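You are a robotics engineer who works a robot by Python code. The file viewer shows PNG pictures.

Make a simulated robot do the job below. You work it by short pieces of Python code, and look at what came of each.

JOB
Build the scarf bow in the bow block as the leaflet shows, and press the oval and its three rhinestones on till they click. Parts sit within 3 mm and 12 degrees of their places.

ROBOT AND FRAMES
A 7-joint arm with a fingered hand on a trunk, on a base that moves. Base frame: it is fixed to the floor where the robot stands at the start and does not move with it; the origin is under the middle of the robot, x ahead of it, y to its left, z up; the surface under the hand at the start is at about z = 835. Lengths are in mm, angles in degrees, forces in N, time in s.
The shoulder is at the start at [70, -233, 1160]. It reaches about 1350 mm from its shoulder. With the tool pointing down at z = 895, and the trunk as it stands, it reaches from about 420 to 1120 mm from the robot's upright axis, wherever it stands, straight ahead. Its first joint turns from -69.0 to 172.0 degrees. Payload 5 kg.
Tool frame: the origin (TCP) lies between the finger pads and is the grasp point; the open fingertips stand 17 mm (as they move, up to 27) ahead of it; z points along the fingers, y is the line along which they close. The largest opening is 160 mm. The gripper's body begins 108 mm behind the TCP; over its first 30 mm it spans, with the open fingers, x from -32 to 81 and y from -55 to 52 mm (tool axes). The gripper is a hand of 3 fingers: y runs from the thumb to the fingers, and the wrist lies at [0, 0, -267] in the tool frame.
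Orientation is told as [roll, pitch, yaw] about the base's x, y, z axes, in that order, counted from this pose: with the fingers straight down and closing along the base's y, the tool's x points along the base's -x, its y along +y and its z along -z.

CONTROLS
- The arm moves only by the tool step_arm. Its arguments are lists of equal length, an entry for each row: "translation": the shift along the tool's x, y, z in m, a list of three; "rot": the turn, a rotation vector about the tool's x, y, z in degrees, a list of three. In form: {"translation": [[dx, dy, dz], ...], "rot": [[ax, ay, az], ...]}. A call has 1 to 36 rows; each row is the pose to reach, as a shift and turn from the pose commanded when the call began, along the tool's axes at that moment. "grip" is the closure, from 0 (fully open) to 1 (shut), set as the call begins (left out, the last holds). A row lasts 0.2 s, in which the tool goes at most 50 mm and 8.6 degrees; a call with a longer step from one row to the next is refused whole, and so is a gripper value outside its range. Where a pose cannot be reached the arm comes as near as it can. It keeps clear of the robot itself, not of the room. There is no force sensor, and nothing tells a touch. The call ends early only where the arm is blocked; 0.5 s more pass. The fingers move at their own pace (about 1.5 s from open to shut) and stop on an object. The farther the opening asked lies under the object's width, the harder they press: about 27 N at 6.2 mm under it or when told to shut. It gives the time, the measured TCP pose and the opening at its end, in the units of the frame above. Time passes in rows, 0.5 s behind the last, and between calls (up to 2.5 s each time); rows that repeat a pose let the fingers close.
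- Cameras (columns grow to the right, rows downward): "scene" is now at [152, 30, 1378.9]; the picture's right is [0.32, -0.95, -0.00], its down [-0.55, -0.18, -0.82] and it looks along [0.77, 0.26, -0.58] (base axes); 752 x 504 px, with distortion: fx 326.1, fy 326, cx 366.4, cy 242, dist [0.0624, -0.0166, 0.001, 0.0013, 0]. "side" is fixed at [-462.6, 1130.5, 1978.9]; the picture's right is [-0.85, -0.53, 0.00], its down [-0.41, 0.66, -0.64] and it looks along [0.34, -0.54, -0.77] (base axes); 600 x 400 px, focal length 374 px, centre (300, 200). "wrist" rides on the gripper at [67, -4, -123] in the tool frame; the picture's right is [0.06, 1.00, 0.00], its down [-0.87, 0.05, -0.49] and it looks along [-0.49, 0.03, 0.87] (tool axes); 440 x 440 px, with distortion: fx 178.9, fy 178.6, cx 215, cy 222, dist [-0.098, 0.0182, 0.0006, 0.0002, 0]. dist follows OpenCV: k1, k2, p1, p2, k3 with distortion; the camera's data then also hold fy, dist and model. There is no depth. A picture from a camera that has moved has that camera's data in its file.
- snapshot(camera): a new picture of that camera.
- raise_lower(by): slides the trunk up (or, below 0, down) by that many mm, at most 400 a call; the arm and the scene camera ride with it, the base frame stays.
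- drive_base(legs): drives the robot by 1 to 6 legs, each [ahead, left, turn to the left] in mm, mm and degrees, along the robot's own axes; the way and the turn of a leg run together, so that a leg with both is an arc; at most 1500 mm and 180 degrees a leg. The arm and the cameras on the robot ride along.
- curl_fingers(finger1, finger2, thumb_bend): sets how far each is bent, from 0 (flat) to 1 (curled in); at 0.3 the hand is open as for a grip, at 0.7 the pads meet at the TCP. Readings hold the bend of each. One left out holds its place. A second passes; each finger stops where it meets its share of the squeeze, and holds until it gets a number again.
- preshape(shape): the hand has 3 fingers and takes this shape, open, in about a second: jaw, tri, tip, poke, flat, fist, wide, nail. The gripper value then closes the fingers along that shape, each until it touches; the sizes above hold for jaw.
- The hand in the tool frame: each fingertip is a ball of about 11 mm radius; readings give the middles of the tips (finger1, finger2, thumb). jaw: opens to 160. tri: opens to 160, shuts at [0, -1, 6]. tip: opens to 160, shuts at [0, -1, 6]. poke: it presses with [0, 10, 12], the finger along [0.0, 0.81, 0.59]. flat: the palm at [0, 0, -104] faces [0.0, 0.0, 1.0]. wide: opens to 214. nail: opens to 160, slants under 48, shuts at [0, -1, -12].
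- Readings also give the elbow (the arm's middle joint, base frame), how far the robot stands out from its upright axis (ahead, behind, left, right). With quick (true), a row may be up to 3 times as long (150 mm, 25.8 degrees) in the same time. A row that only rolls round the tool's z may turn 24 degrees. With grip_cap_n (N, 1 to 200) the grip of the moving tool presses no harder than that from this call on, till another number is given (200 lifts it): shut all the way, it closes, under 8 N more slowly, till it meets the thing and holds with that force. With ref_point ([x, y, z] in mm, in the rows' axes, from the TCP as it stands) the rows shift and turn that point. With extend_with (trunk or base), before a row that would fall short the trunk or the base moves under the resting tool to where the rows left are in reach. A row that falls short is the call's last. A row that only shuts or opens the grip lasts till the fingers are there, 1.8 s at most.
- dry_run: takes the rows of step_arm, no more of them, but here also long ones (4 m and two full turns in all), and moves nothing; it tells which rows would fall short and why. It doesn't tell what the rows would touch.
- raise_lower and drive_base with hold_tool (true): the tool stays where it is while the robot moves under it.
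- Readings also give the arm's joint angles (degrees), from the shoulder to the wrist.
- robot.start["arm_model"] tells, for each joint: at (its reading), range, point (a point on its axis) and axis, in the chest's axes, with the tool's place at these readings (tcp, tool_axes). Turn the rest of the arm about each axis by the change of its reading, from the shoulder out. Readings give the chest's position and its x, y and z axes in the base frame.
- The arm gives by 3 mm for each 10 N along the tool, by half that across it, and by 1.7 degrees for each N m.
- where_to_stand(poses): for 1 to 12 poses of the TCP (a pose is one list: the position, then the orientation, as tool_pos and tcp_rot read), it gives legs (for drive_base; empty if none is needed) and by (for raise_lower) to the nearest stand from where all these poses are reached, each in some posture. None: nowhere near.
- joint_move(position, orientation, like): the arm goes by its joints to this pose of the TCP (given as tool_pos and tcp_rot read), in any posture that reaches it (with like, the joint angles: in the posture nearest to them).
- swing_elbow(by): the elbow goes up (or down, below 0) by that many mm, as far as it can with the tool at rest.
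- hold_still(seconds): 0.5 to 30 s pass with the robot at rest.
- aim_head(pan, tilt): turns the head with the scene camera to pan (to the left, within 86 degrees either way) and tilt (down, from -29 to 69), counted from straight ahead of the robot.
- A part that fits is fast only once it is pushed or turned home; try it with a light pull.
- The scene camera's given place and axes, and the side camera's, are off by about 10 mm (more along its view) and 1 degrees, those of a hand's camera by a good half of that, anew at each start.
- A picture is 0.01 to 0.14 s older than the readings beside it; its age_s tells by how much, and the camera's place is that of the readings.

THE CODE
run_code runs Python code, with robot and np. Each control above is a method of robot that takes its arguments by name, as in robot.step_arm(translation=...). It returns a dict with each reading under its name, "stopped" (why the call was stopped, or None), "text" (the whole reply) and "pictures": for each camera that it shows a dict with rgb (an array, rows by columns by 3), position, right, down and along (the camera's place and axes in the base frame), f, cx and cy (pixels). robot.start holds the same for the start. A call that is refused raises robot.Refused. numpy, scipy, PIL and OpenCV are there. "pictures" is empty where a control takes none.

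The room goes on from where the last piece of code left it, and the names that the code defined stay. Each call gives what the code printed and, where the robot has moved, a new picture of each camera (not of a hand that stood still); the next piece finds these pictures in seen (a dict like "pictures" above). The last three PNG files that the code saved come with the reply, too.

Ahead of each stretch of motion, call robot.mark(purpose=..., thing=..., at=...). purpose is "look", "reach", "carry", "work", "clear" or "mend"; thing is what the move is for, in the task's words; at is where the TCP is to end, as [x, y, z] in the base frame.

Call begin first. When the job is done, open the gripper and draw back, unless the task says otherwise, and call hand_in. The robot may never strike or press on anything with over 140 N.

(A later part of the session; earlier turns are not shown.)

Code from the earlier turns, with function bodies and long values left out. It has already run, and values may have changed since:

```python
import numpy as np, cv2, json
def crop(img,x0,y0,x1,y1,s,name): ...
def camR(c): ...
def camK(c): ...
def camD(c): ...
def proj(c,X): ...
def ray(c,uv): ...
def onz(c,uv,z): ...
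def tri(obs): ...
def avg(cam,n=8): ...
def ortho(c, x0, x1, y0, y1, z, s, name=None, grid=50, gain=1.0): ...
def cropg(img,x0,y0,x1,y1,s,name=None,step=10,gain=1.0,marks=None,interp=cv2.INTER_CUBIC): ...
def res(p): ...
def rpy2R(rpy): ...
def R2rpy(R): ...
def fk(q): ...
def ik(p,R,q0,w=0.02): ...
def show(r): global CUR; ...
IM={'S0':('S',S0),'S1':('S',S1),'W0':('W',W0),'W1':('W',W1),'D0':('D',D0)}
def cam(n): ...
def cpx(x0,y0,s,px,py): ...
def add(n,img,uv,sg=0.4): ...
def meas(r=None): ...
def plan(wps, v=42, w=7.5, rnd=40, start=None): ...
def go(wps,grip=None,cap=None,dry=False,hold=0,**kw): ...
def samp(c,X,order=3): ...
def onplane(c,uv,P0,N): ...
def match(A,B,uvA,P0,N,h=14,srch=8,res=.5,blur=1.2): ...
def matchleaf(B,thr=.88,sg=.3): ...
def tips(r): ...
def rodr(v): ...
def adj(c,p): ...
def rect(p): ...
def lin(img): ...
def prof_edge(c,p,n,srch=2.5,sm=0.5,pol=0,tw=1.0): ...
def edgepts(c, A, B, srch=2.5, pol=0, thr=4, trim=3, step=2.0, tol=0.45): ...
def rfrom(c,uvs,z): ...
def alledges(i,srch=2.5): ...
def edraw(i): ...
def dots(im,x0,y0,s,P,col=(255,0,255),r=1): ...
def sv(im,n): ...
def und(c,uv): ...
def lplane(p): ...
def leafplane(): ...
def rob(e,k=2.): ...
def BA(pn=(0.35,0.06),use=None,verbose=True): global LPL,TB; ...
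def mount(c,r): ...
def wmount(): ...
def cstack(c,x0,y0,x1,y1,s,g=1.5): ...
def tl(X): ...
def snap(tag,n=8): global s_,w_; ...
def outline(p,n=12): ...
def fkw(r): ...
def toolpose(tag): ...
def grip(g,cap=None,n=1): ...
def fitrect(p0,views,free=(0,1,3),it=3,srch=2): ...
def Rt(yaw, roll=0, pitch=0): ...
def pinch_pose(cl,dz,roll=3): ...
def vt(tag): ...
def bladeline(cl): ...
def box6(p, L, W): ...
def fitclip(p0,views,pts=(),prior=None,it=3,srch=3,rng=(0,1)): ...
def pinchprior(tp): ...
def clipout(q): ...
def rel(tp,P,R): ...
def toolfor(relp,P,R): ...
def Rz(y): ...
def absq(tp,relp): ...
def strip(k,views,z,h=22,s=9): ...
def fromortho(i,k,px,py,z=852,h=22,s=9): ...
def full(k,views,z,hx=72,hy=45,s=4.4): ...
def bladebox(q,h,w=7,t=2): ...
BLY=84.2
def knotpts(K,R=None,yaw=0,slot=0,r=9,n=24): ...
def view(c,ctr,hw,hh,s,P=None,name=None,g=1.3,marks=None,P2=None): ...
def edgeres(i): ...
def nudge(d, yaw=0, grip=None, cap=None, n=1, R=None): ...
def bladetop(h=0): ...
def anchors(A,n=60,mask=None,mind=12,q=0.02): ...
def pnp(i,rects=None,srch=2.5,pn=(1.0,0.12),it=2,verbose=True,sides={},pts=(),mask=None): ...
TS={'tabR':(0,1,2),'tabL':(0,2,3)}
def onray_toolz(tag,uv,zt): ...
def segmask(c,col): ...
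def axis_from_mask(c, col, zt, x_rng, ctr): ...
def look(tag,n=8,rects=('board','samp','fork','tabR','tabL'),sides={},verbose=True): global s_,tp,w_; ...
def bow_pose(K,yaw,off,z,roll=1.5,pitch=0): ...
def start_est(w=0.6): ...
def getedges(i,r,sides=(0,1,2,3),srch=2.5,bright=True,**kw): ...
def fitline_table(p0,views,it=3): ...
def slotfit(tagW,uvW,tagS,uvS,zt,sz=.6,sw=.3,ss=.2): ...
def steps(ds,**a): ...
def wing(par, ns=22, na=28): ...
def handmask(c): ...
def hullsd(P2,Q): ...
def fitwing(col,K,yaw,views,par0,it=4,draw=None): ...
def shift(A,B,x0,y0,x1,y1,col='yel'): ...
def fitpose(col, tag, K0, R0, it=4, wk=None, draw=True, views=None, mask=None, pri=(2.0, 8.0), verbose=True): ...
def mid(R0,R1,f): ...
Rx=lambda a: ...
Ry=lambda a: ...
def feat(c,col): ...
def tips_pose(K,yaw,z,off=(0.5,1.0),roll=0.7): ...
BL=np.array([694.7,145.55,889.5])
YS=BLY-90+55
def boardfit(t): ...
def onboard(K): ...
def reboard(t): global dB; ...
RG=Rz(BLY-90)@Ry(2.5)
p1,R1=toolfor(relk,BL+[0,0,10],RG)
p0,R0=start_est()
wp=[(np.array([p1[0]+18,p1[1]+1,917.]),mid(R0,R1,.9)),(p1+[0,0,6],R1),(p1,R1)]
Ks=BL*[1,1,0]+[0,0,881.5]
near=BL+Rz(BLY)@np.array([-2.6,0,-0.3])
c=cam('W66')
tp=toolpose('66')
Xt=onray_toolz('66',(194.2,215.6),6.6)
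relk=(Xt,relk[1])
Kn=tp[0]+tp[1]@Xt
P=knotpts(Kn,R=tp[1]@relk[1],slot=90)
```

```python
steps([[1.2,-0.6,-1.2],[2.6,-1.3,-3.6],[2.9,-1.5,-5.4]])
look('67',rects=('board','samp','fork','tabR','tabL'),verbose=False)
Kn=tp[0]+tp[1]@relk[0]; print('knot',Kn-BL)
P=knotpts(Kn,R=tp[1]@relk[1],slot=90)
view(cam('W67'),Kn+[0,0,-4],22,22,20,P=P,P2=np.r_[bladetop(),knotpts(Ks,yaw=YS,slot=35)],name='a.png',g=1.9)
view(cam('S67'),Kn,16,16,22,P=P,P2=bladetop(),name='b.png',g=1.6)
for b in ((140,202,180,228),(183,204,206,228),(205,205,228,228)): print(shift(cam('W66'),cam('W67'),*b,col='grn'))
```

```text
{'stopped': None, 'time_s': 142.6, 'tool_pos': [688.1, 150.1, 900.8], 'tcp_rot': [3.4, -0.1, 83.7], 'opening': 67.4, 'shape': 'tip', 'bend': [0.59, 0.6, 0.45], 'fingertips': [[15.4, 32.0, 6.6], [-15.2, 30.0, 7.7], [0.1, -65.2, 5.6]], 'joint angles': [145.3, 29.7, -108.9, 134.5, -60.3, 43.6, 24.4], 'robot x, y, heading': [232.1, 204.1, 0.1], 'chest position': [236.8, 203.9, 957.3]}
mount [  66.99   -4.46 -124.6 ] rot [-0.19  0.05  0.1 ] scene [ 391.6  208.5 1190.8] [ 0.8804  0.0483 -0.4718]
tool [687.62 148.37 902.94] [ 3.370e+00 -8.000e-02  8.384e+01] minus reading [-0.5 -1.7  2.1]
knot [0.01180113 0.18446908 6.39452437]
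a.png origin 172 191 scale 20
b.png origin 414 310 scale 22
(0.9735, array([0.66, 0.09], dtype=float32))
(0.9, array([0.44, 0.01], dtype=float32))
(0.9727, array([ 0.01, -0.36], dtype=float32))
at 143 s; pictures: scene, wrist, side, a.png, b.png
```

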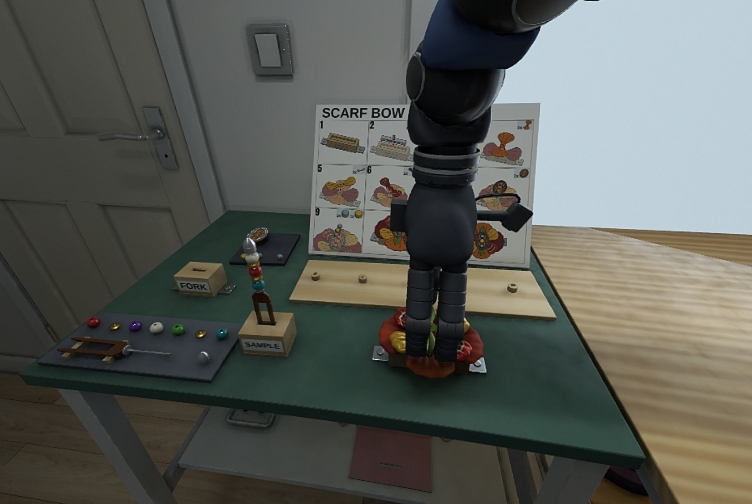

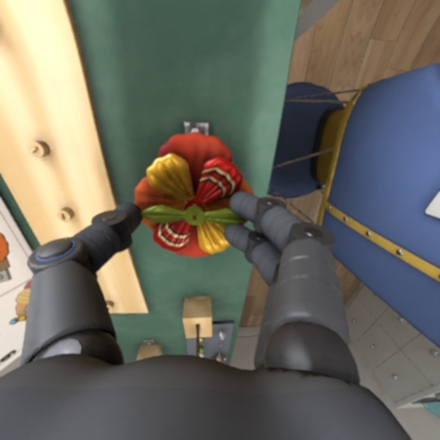

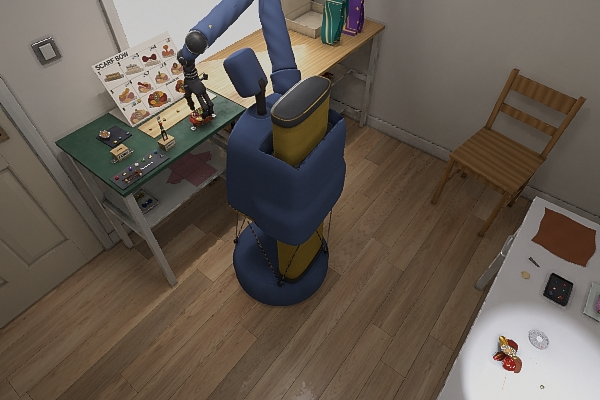

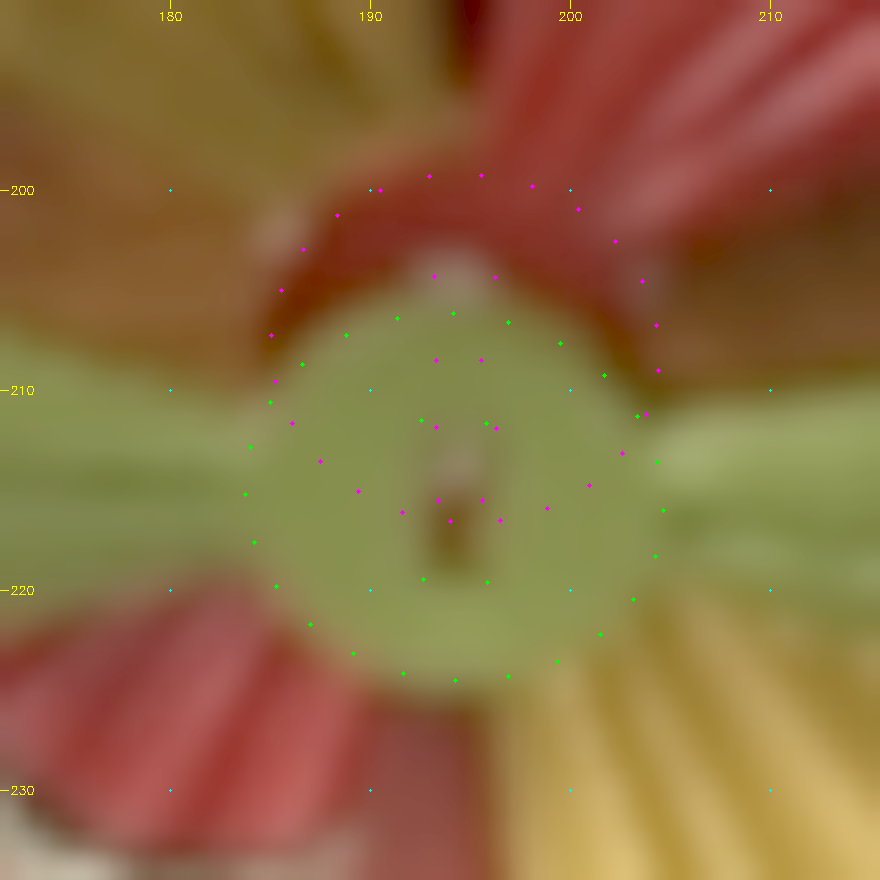

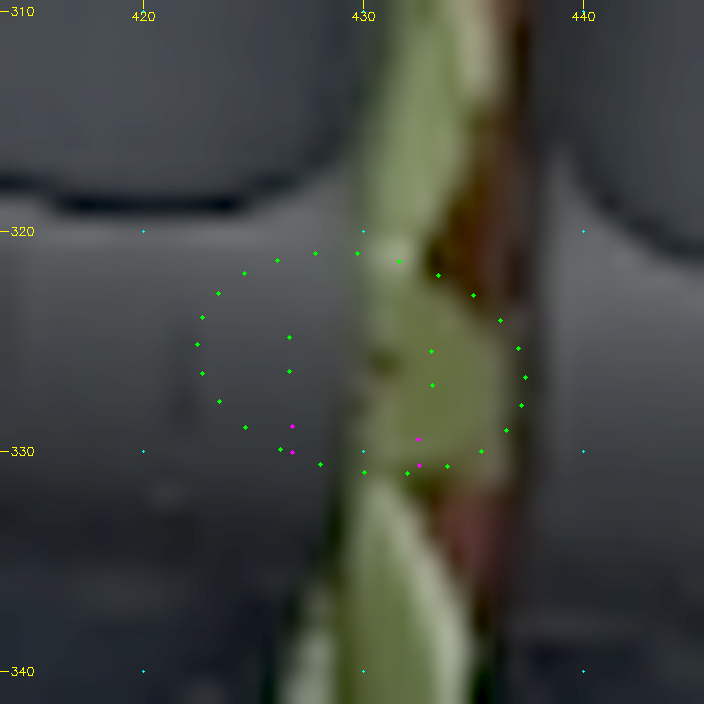

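```python
steps([[0,-0.3,-1.5],[0,-0.4,-3.2],[0,-0.4,-4.6]])
look('68',rects=('board','samp','fork','tabR','tabL'),verbose=False)
Kn=tp[0]+tp[1]@relk[0]; print('knot',Kn-BL)
P=knotpts(Kn,R=tp[1]@relk[1],slot=90)
view(cam('W68'),Kn+[0,0,-4],22,22,20,P=P,P2=bladetop(),name='a.png',g=1.6)
sv(np.hstack([cropg(cam('S'+t),372,295,492,390,6,None,10,1.8) for t in('67','68')]),'b.png')
sv(np.vstack([cropg(cam('W'+t),120,185,270,245,8,None,10,1.5) for t in('67','68')]),'c.png')
```

```text
{'stopped': None, 'time_s': 143.5, 'tool_pos': [689.1, 148.6, 898.6], 'tcp_rot': [3.4, -0.2, 83.7], 'opening': 67.4, 'shape': 'tip', 'bend': [0.59, 0.6, 0.45], 'fingertips': [[15.4, 32.0, 6.6], [-15.2, 30.0, 7.7], [0.1, -65.2, 5.6]], 'joint angles': [145.0, 29.7, -108.9, 134.7, -60.2, 43.1, 24.6], 'robot x, y, heading': [232.1, 204.1, 0.1], 'chest position': [236.8, 203.9, 957.3]}
mount [  65.91   -2.48 -122.39] rot [-0.14  0.01  0.06] scene [ 391.6  208.5 1190.8] [ 0.8804  0.0483 -0.4718]
tool [687.43 148.2  898.74] [ 3.33 -0.12 83.84] minus reading [-1.7 -0.4  0.1]
knot [-0.17436279  0.02350961  2.20268132]
a.png origin 172 191 scale 20
at 144 s; pictures: scene, wrist, side, a.png, b.png, c.png
```

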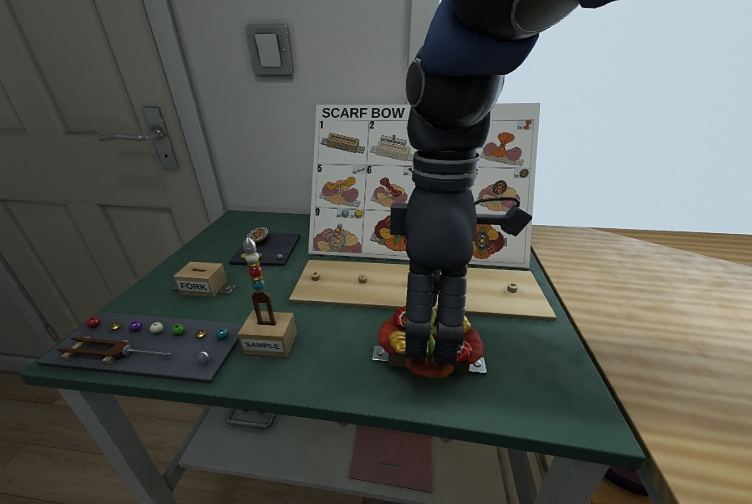

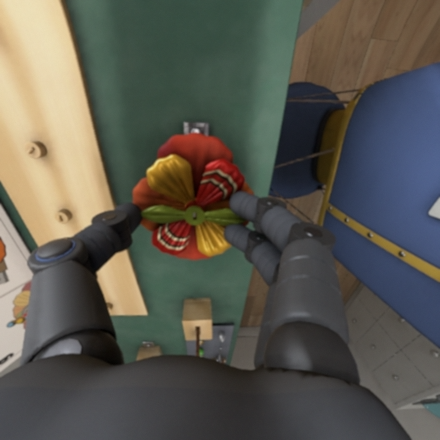

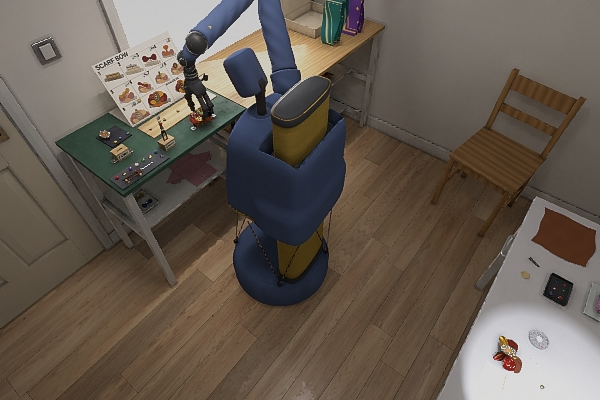

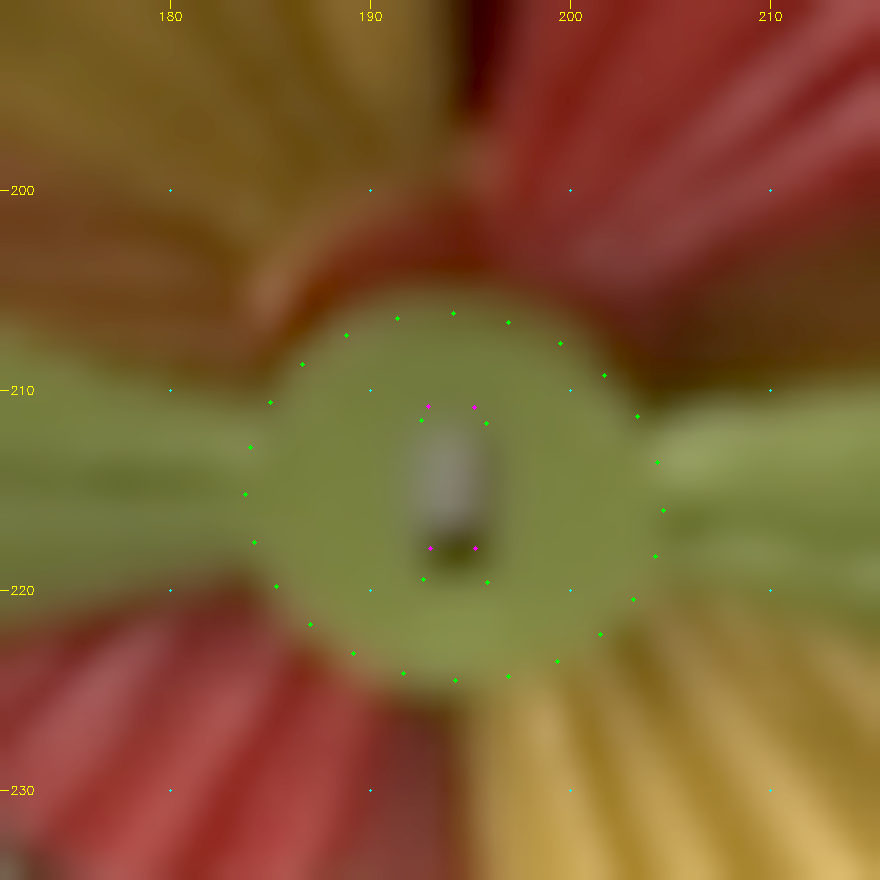

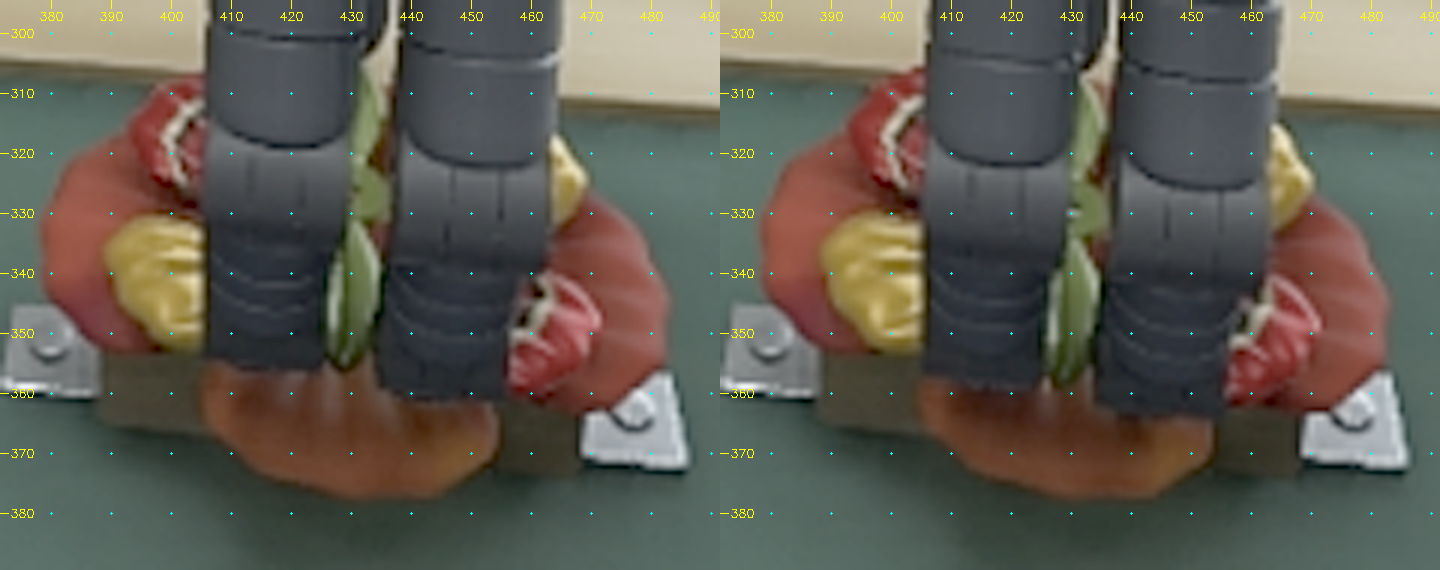

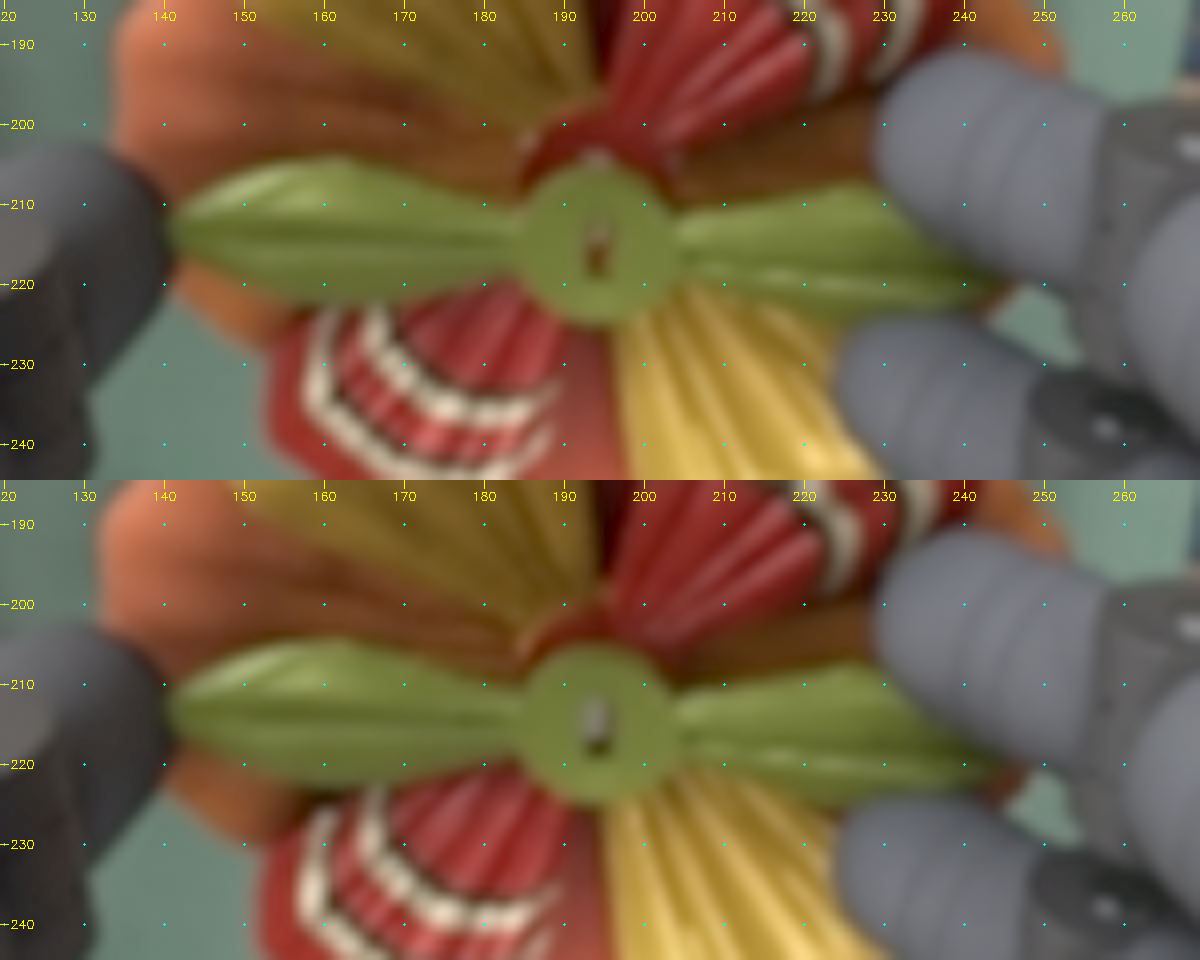

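```python
steps([[0,0,-1.3]])
robot.mark(purpose='clear',thing='green leaf',at=[687,148,897])
r=robot.curl_fingers(finger1=0.53,finger2=0.53,thumb_bend=0.42); show(r)
look('69',rects=('board','samp','fork','tabR','tabL'),verbose=False)
Kg=BL*[1,1,0]+[0,0,884.5]
P=knotpts(Kg,yaw=BLY-90,slot=90)
view(cam('W69'),Kg,75,60,7,P=P,P2=bladetop(),name='a.png',g=1.5)
view(cam('S69'),Kg,60,50,9,P=P,P2=bladetop(),name='b.png',g=1.6)
```

```text
{'stopped': None, 'time_s': 144.3, 'tool_pos': [688.5, 149.5, 896.4], 'tcp_rot': [3.4, -0.2, 83.7], 'opening': 67.4, 'shape': 'tip', 'bend': [0.59, 0.6, 0.45], 'fingertips': [[15.4, 32.0, 6.6], [-15.2, 30.0, 7.7], [0.1, -65.2, 5.6]], 'joint angles': [144.9, 29.7, -108.9, 134.8, -60.2, 43.0, 24.6], 'robot x, y, heading': [232.1, 204.1, 0.1], 'chest position': [236.8, 203.9, 957.3]}
{'stopped': None, 'time_s': 145.2, 'tool_pos': [688.4, 149.5, 896.2], 'tcp_rot': [3.4, -0.1, 83.7], 'opening': 92.5, 'shape': 'fingers', 'bend': [0.57, 0.58, 0.45], 'fingertips': [[14.8, 37.1, 7.0], [-14.3, 34.1, 7.4], [0.1, -69.2, 4.2]], 'joint angles': [144.9, 29.7, -108.9, 134.8, -60.2, 43.0, 24.6], 'robot x, y, heading': [232.1, 204.1, 0.1], 'chest position': [236.8, 203.9, 957.3]}
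mount [  67.2    -4.45 -123.5 ] rot [-0.04  0.13  0.12] scene [ 391.6  208.5 1190.8] [ 0.8804  0.0483 -0.4718]
tool [687.34 148.2  897.64] [ 3.31 -0.13 83.86] minus reading [-1.1 -1.3  1.4]
a.png origin 119 152 scale 7
b.png origin 369 283 scale 9
at 145 s; pictures: scene, wrist, side, a.png, b.png
```

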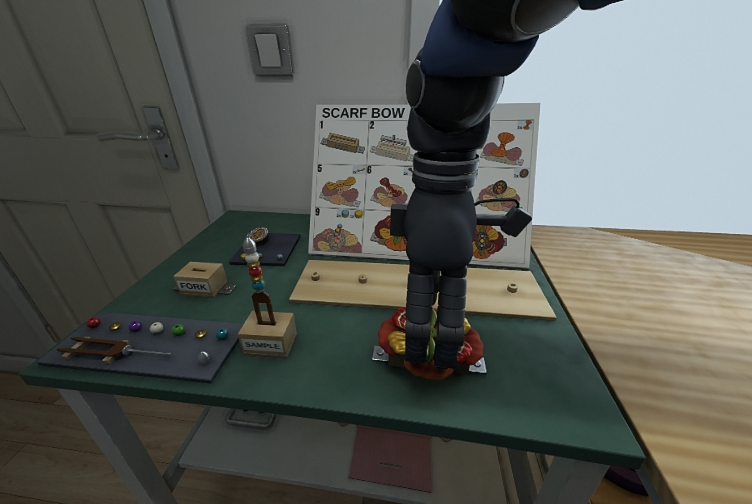

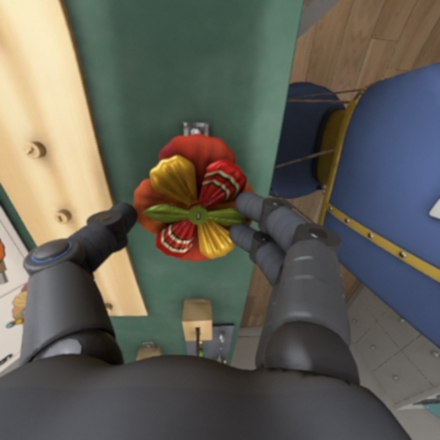

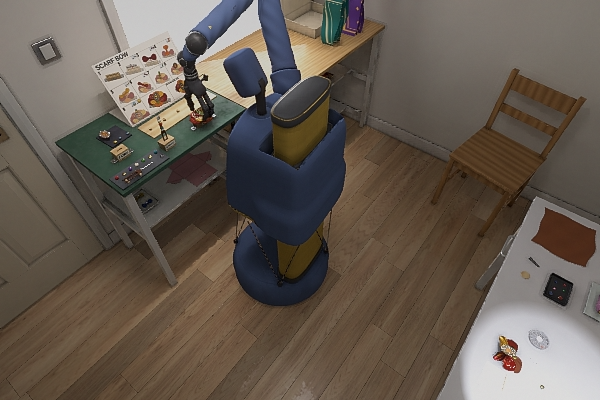

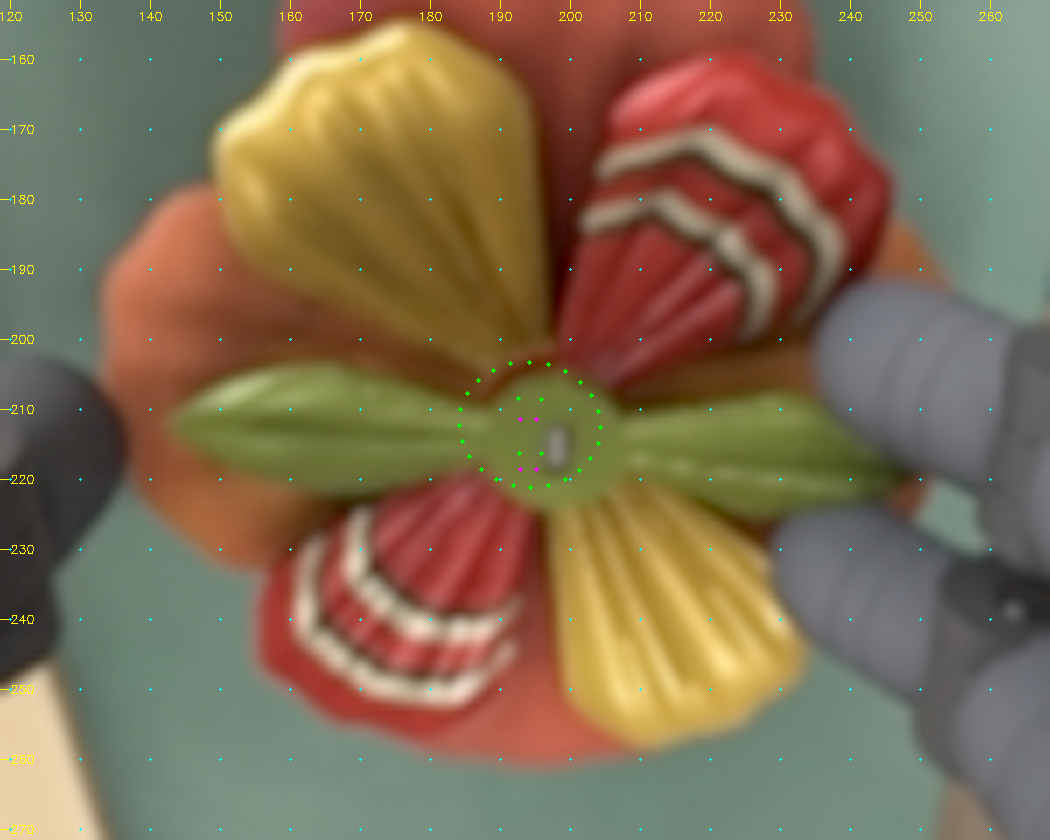

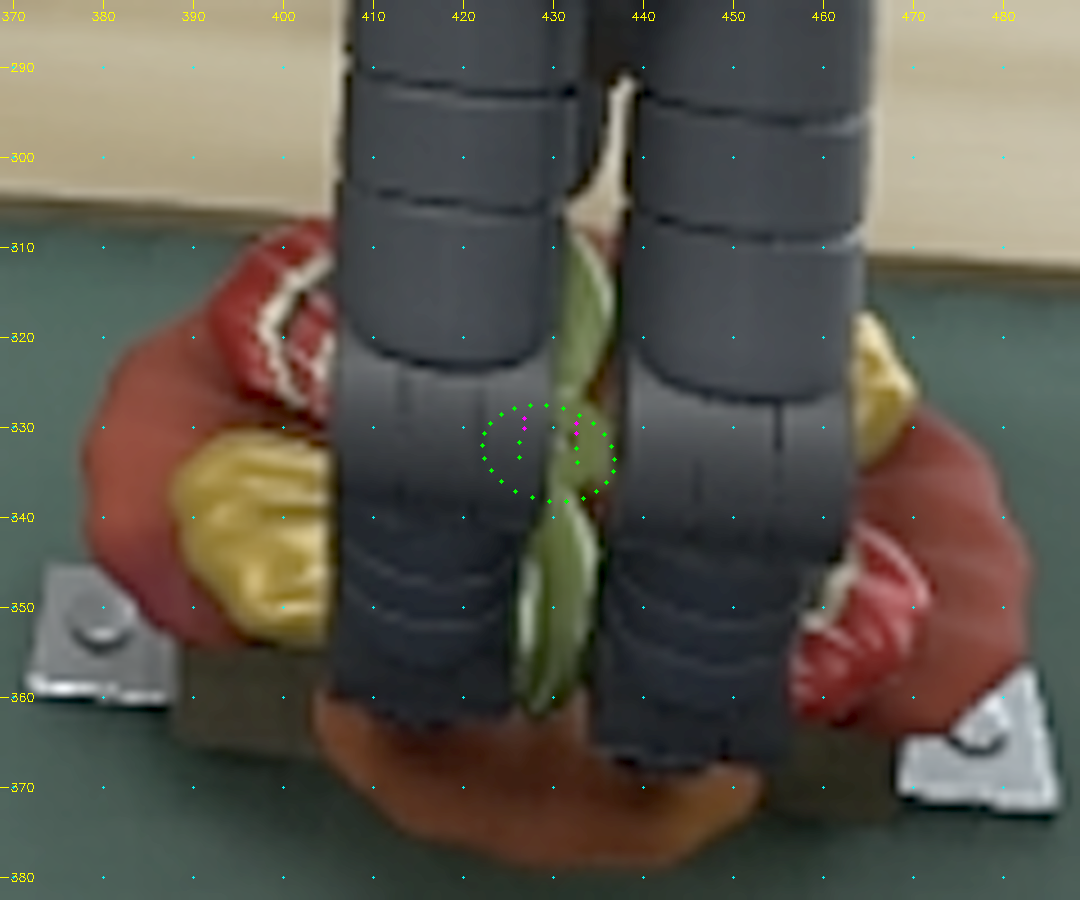

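```python
look('70',rects=('board','samp','fork','tabR','tabL'),verbose=False)
sv(np.vstack([cropg(cam('W'+t),125,180,285,250,8,None,10,1.6) for t in('68','70')]),'a.png')
sv(np.hstack([cropg(cam('S'+t),372,295,492,390,6,None,10,1.9) for t in('68','70')]),'b.png')
print(np.abs(cam('W70')['f32']-cam('W69')['f32'])[190:240,140:270].mean())
print(r['text'])
d=robot.snapshot(camera='side'); print(d['text'][:600])
```

```text
mount [  67.2    -4.45 -123.5 ] rot [-0.04  0.13  0.12] scene [ 391.6  208.5 1190.8] [ 0.8804  0.0483 -0.4718]
tool [687.37 148.19 897.6 ] [ 3.3  -0.14 83.85] minus reading [-1.  -1.3  1.4]
3.08
time_s: 145.2
tool_pos: [688.4, 149.5, 896.2]
tcp_rot: [3.4, -0.1, 83.7]
opening: 92.5
shape: fingers
bend: [0.57, 0.58, 0.45]
fingertips: [[14.8, 37.1, 7.0], [-14.3, 34.1, 7.4], [0.1, -69.2, 4.2]]
joint angles: [144.9, 29.7, -108.9, 134.8, -60.2, 43.0, 24.6]
elbow: [605.4, -275.6, 1365.1]
trunk travel left (down, up): [-350.0, 590.0]
robot x, y, heading: [232.1, 204.1, 0.1]
stands out: [556.0, 280.0, 280.0, 573.0]
chest position: [236.8, 203.9, 957.3]
chest axes: [[1.0, -0.0002, -0.0031], [0.0002, 1.0, 0.0031], [0.0031, -0.0031, 1.0]]
head pan, tilt: [3.1, 28.0]
taken
at 145 s; pictures: a.png, b.png
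```

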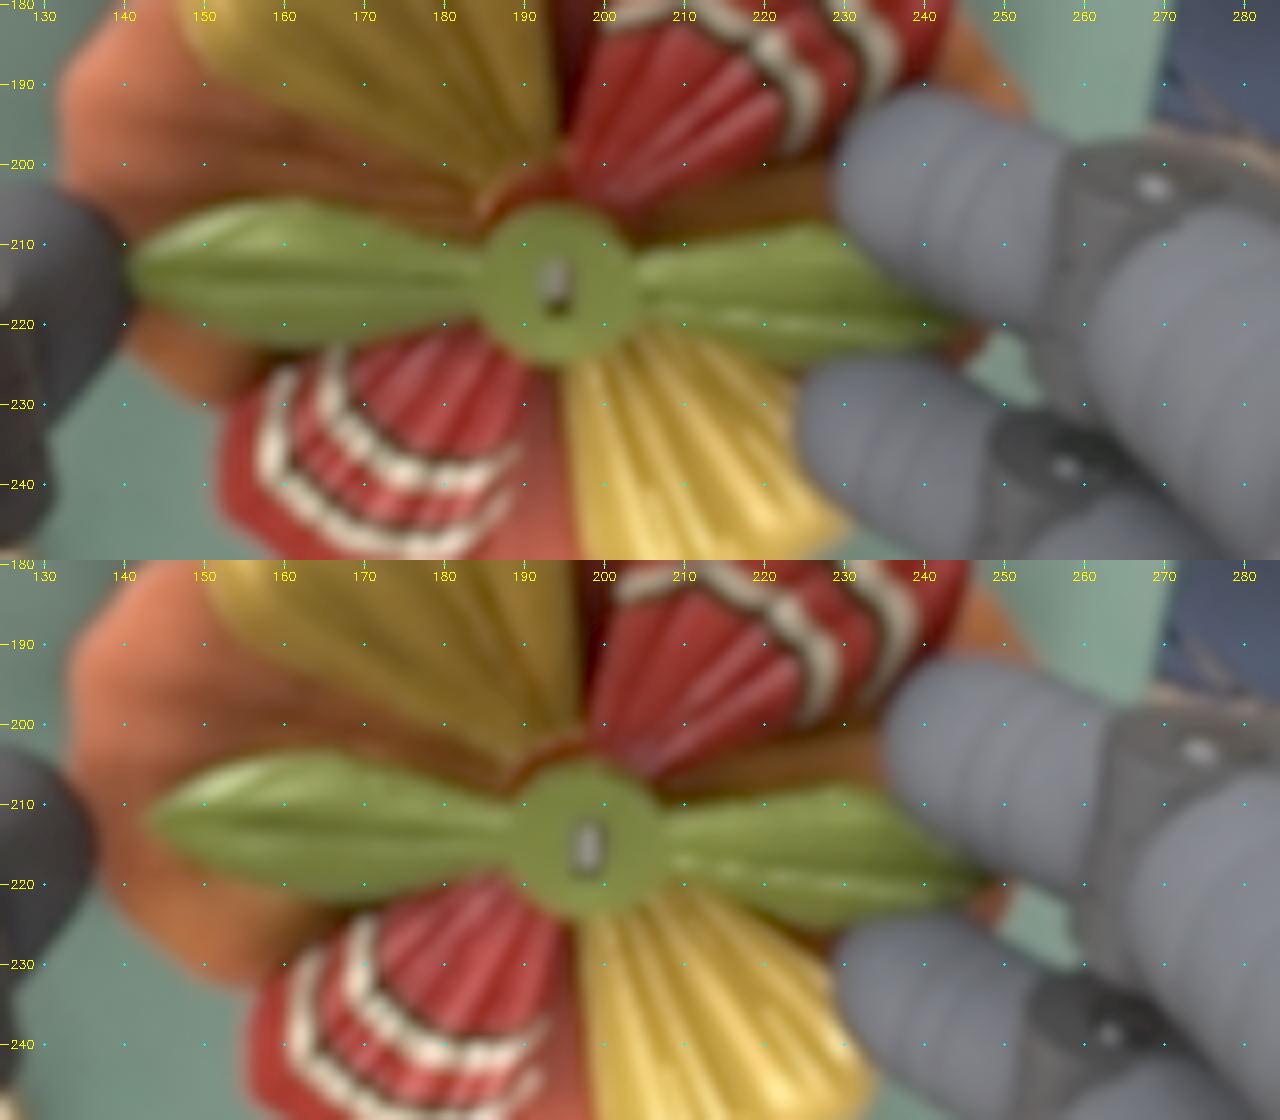

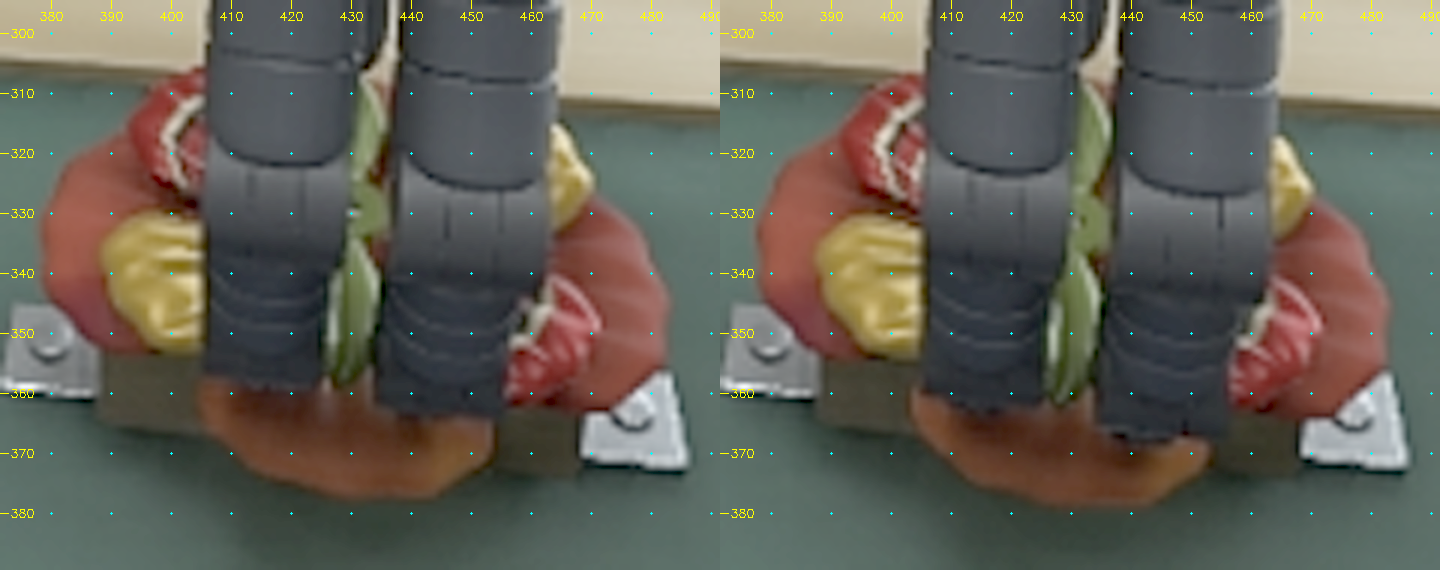

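```python
r=robot.curl_fingers(finger1=0.52,finger2=0.595); show(r)
look('71',rects=('board','samp','fork','tabR','tabL'),verbose=False)
sv(np.vstack([cropg(cam('W'+t),125,180,285,250,8,None,10,1.6) for t in('70','71')]),'a.png')
sv(np.hstack([cropg(cam('S'+t),372,295,492,390,6,None,10,1.9) for t in('70','71')]),'b.png')
view(cam('W71'),Kg,22,22,20,P=P,P2=bladetop(),name='c.png',g=1.5)
```

```text
{'stopped': None, 'time_s': 146.5, 'tool_pos': [688.4, 149.5, 896.2], 'tcp_rot': [3.4, -0.2, 83.7], 'opening': 99.6, 'shape': 'fingers', 'bend': [0.53, 0.6, 0.44], 'fingertips': [[15.0, 44.8, 8.0], [-15.4, 31.3, 5.6], [-0.3, -68.8, 5.1]], 'joint angles': [144.9, 29.7, -108.9, 134.8, -60.2, 43.0, 24.7], 'robot x, y, heading': [232.1, 204.1, 0.1], 'chest position': [236.8, 203.9, 957.3]}
mount [  66.99   -4.45 -123.62] rot [-0.14  0.12  0.11] scene [ 391.6  208.5 1190.8] [ 0.8804  0.0483 -0.4718]
tool [687.38 148.19 897.57] [ 3.3  -0.15 83.85] minus reading [-1.  -1.3  1.4]
c.png origin 172 190 scale 20
at 146 s; pictures: scene, wrist, side, a.png, b.png, c.png
```

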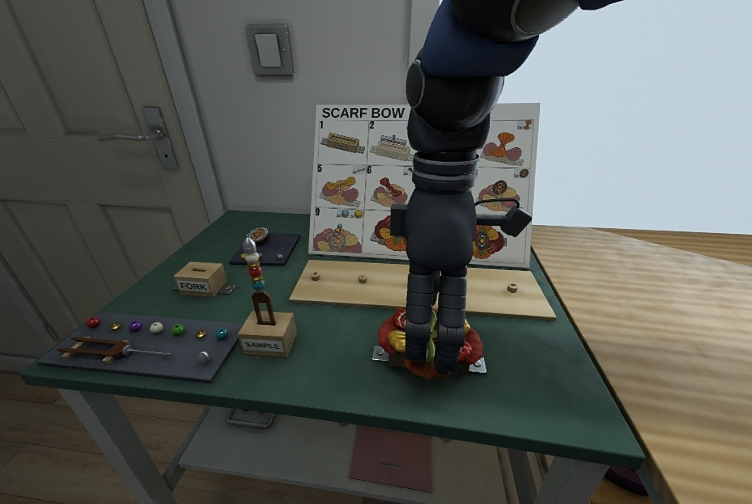

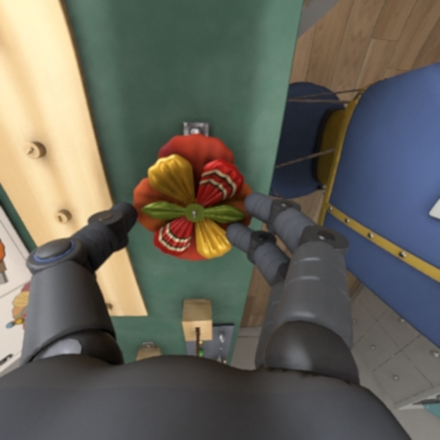

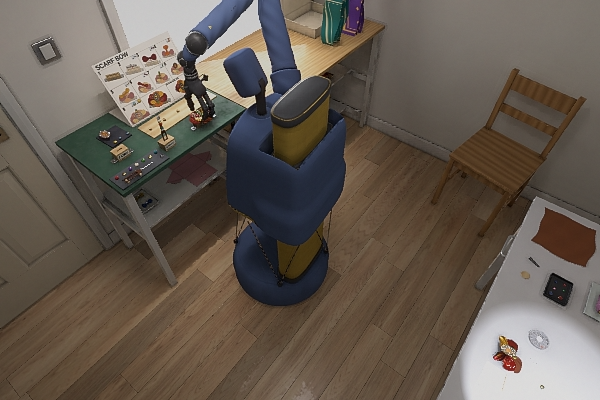

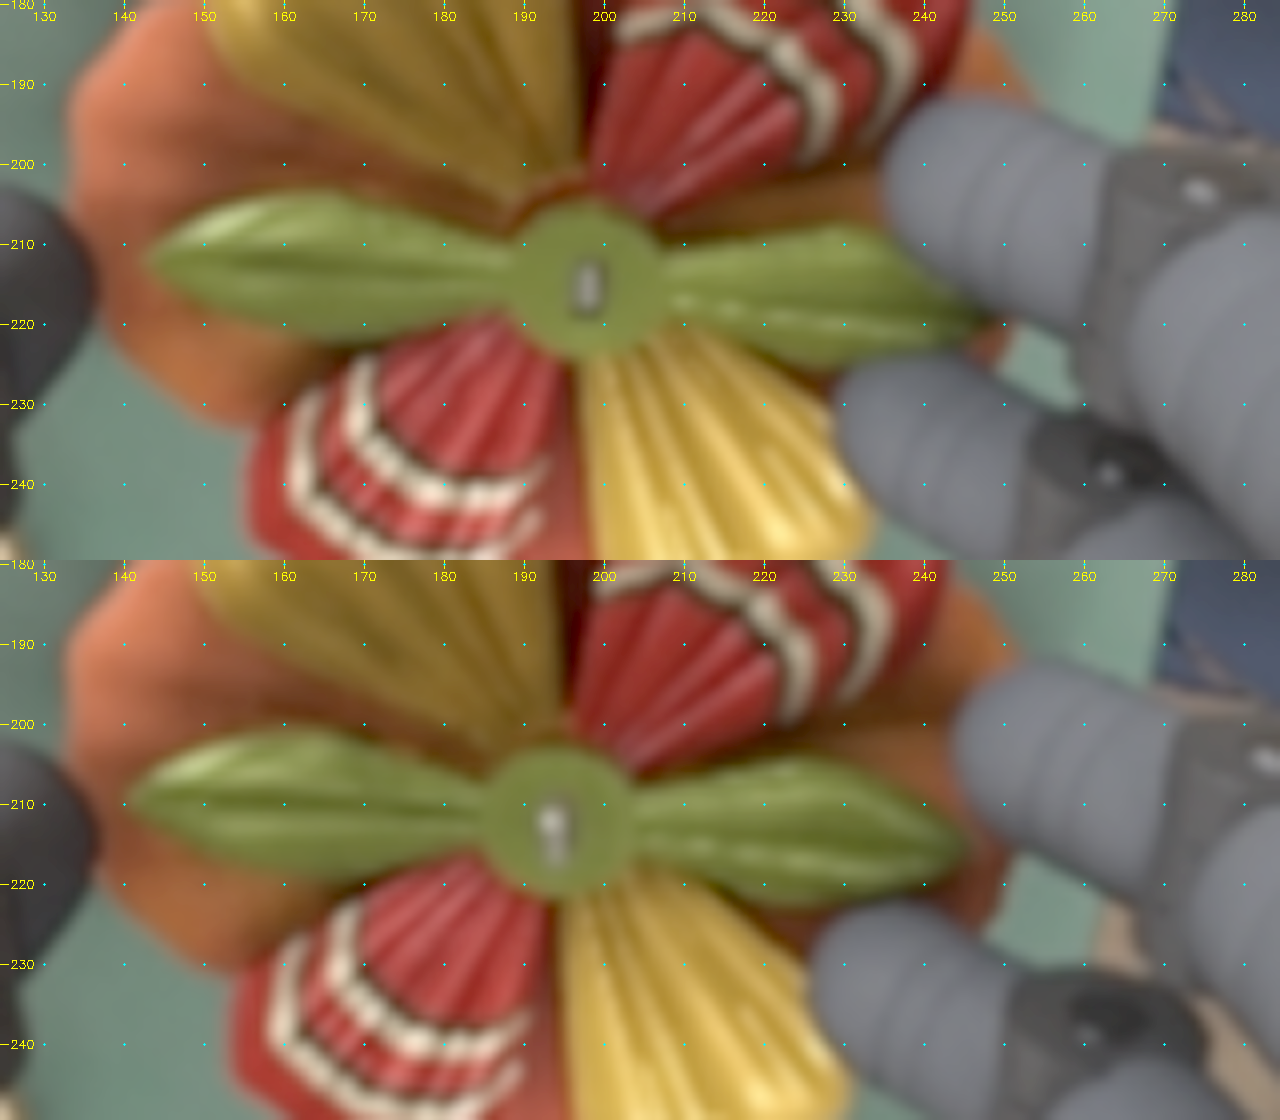

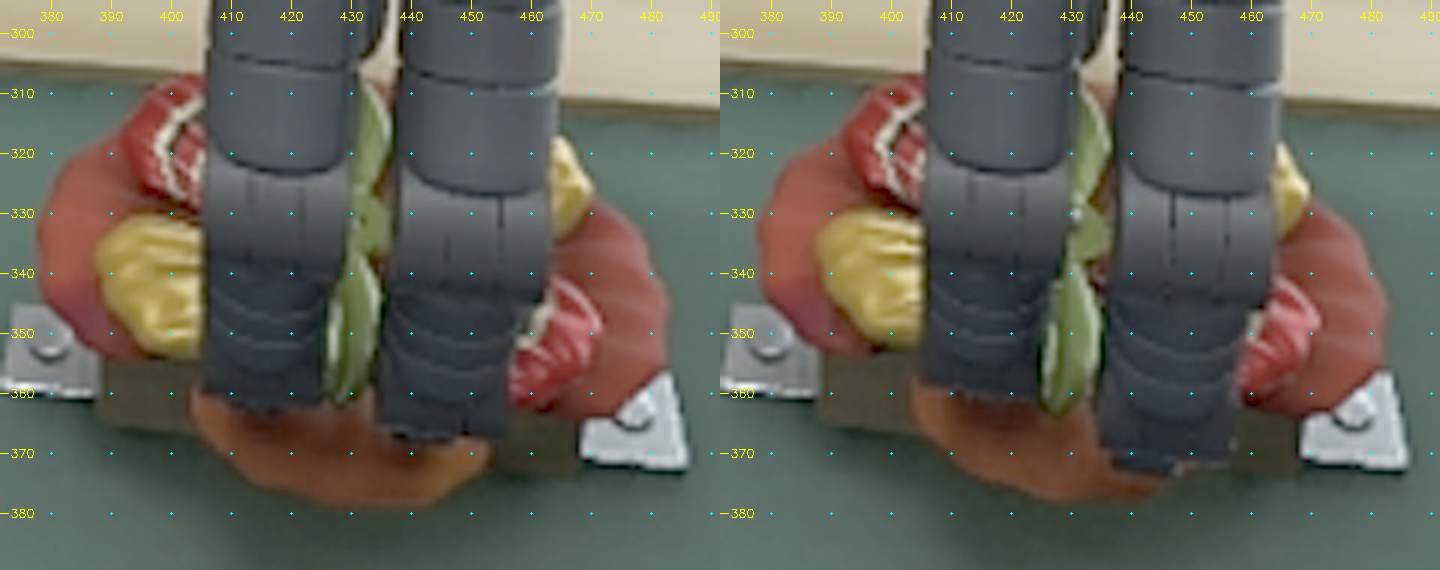

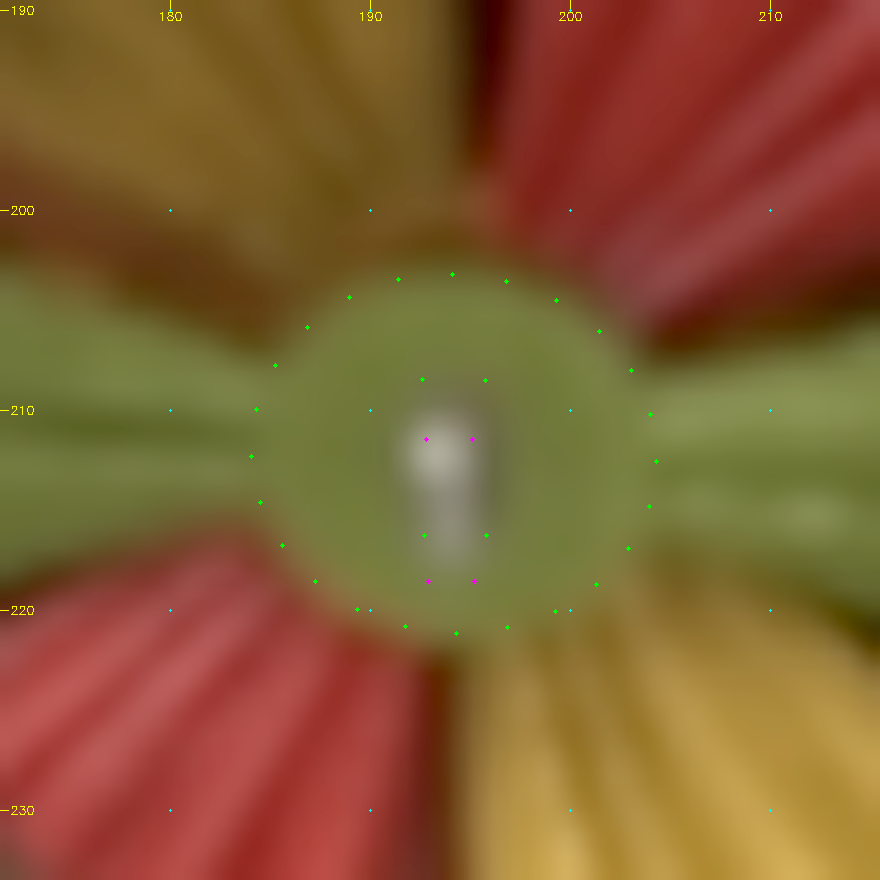

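```python
OC=np.array([996,471,861.])
ims=[]
for i in IM:
    if i[0]!='W': continue
    c=cam(i); Y=(OC-c['position'])@camR(c).T
    if Y[2]<=0: continue
    u=proj(c,OC); d=np.linalg.norm(OC-c['position'])
    if np.hypot(Y[0],Y[1])/Y[2]<1.5 and 10<u[0]<430 and 10<u[1]<370 and d<420: print(i,np.round(u),round(d),np.round(c['position']))
for i in ('W3','W4','W6','W9','W10','W11','W15','W16'):
    c=cam(i); u=proj(c,OC).round().astype(int); x0=int(np.clip(u[0]-45,0,350)); y0=int(np.clip(u[1]-45,0,350))
    im=cropg(c,x0,y0,x0+90,y0+90,4,None,0,1.3); cv2.putText(im,i,(4,14),0,.5,(255,255,0),1); ims.append(im)
sv(np.vstack([np.hstack(ims[:4]),np.hstack(ims[4:])]),'a.png')
sv(cropg(cam('S71'),228,218,305,272,15,None,10,1.7),'b.png')
```

```text
W2 [253. 235.] 290 [ 833.  416. 1094.]
W3 [258. 240.] 204 [ 886.  411. 1022.]
W4 [263. 256.] 181 [887. 410. 993.]
W5 [264. 257.] 179 [888. 411. 991.]
W6 [254. 245.] 214 [ 876.  410. 1027.]
W9 [268. 164.] 178 [ 928.  460. 1026.]
W10 [278. 171.] 159 [ 927.  457. 1003.]
W11 [276. 169.] 165 [ 926.  456. 1010.]
W15 [360. 296.] 349 [ 772.  251. 1014.]
W16 [372. 304.] 339 [775. 250. 993.]
W17 [373. 306.] 339 [774. 251. 992.]
W18 [370. 304.] 340 [774. 251. 995.]
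W29 [317. 309.] 288 [780. 334. 995.]
W30 [318. 309.] 288 [780. 334. 994.]
W31 [317. 307.] 290 [780. 334. 997.]
W32 [318. 309.] 287 [781. 334. 993.]
W33 [318. 309.] 287 [781. 334. 993.]
W34 [317. 307.] 290 [780. 333. 997.]
W35 [317. 307.] 290 [780. 333. 997.]
at 146 s; pictures: a.png, b.png
```

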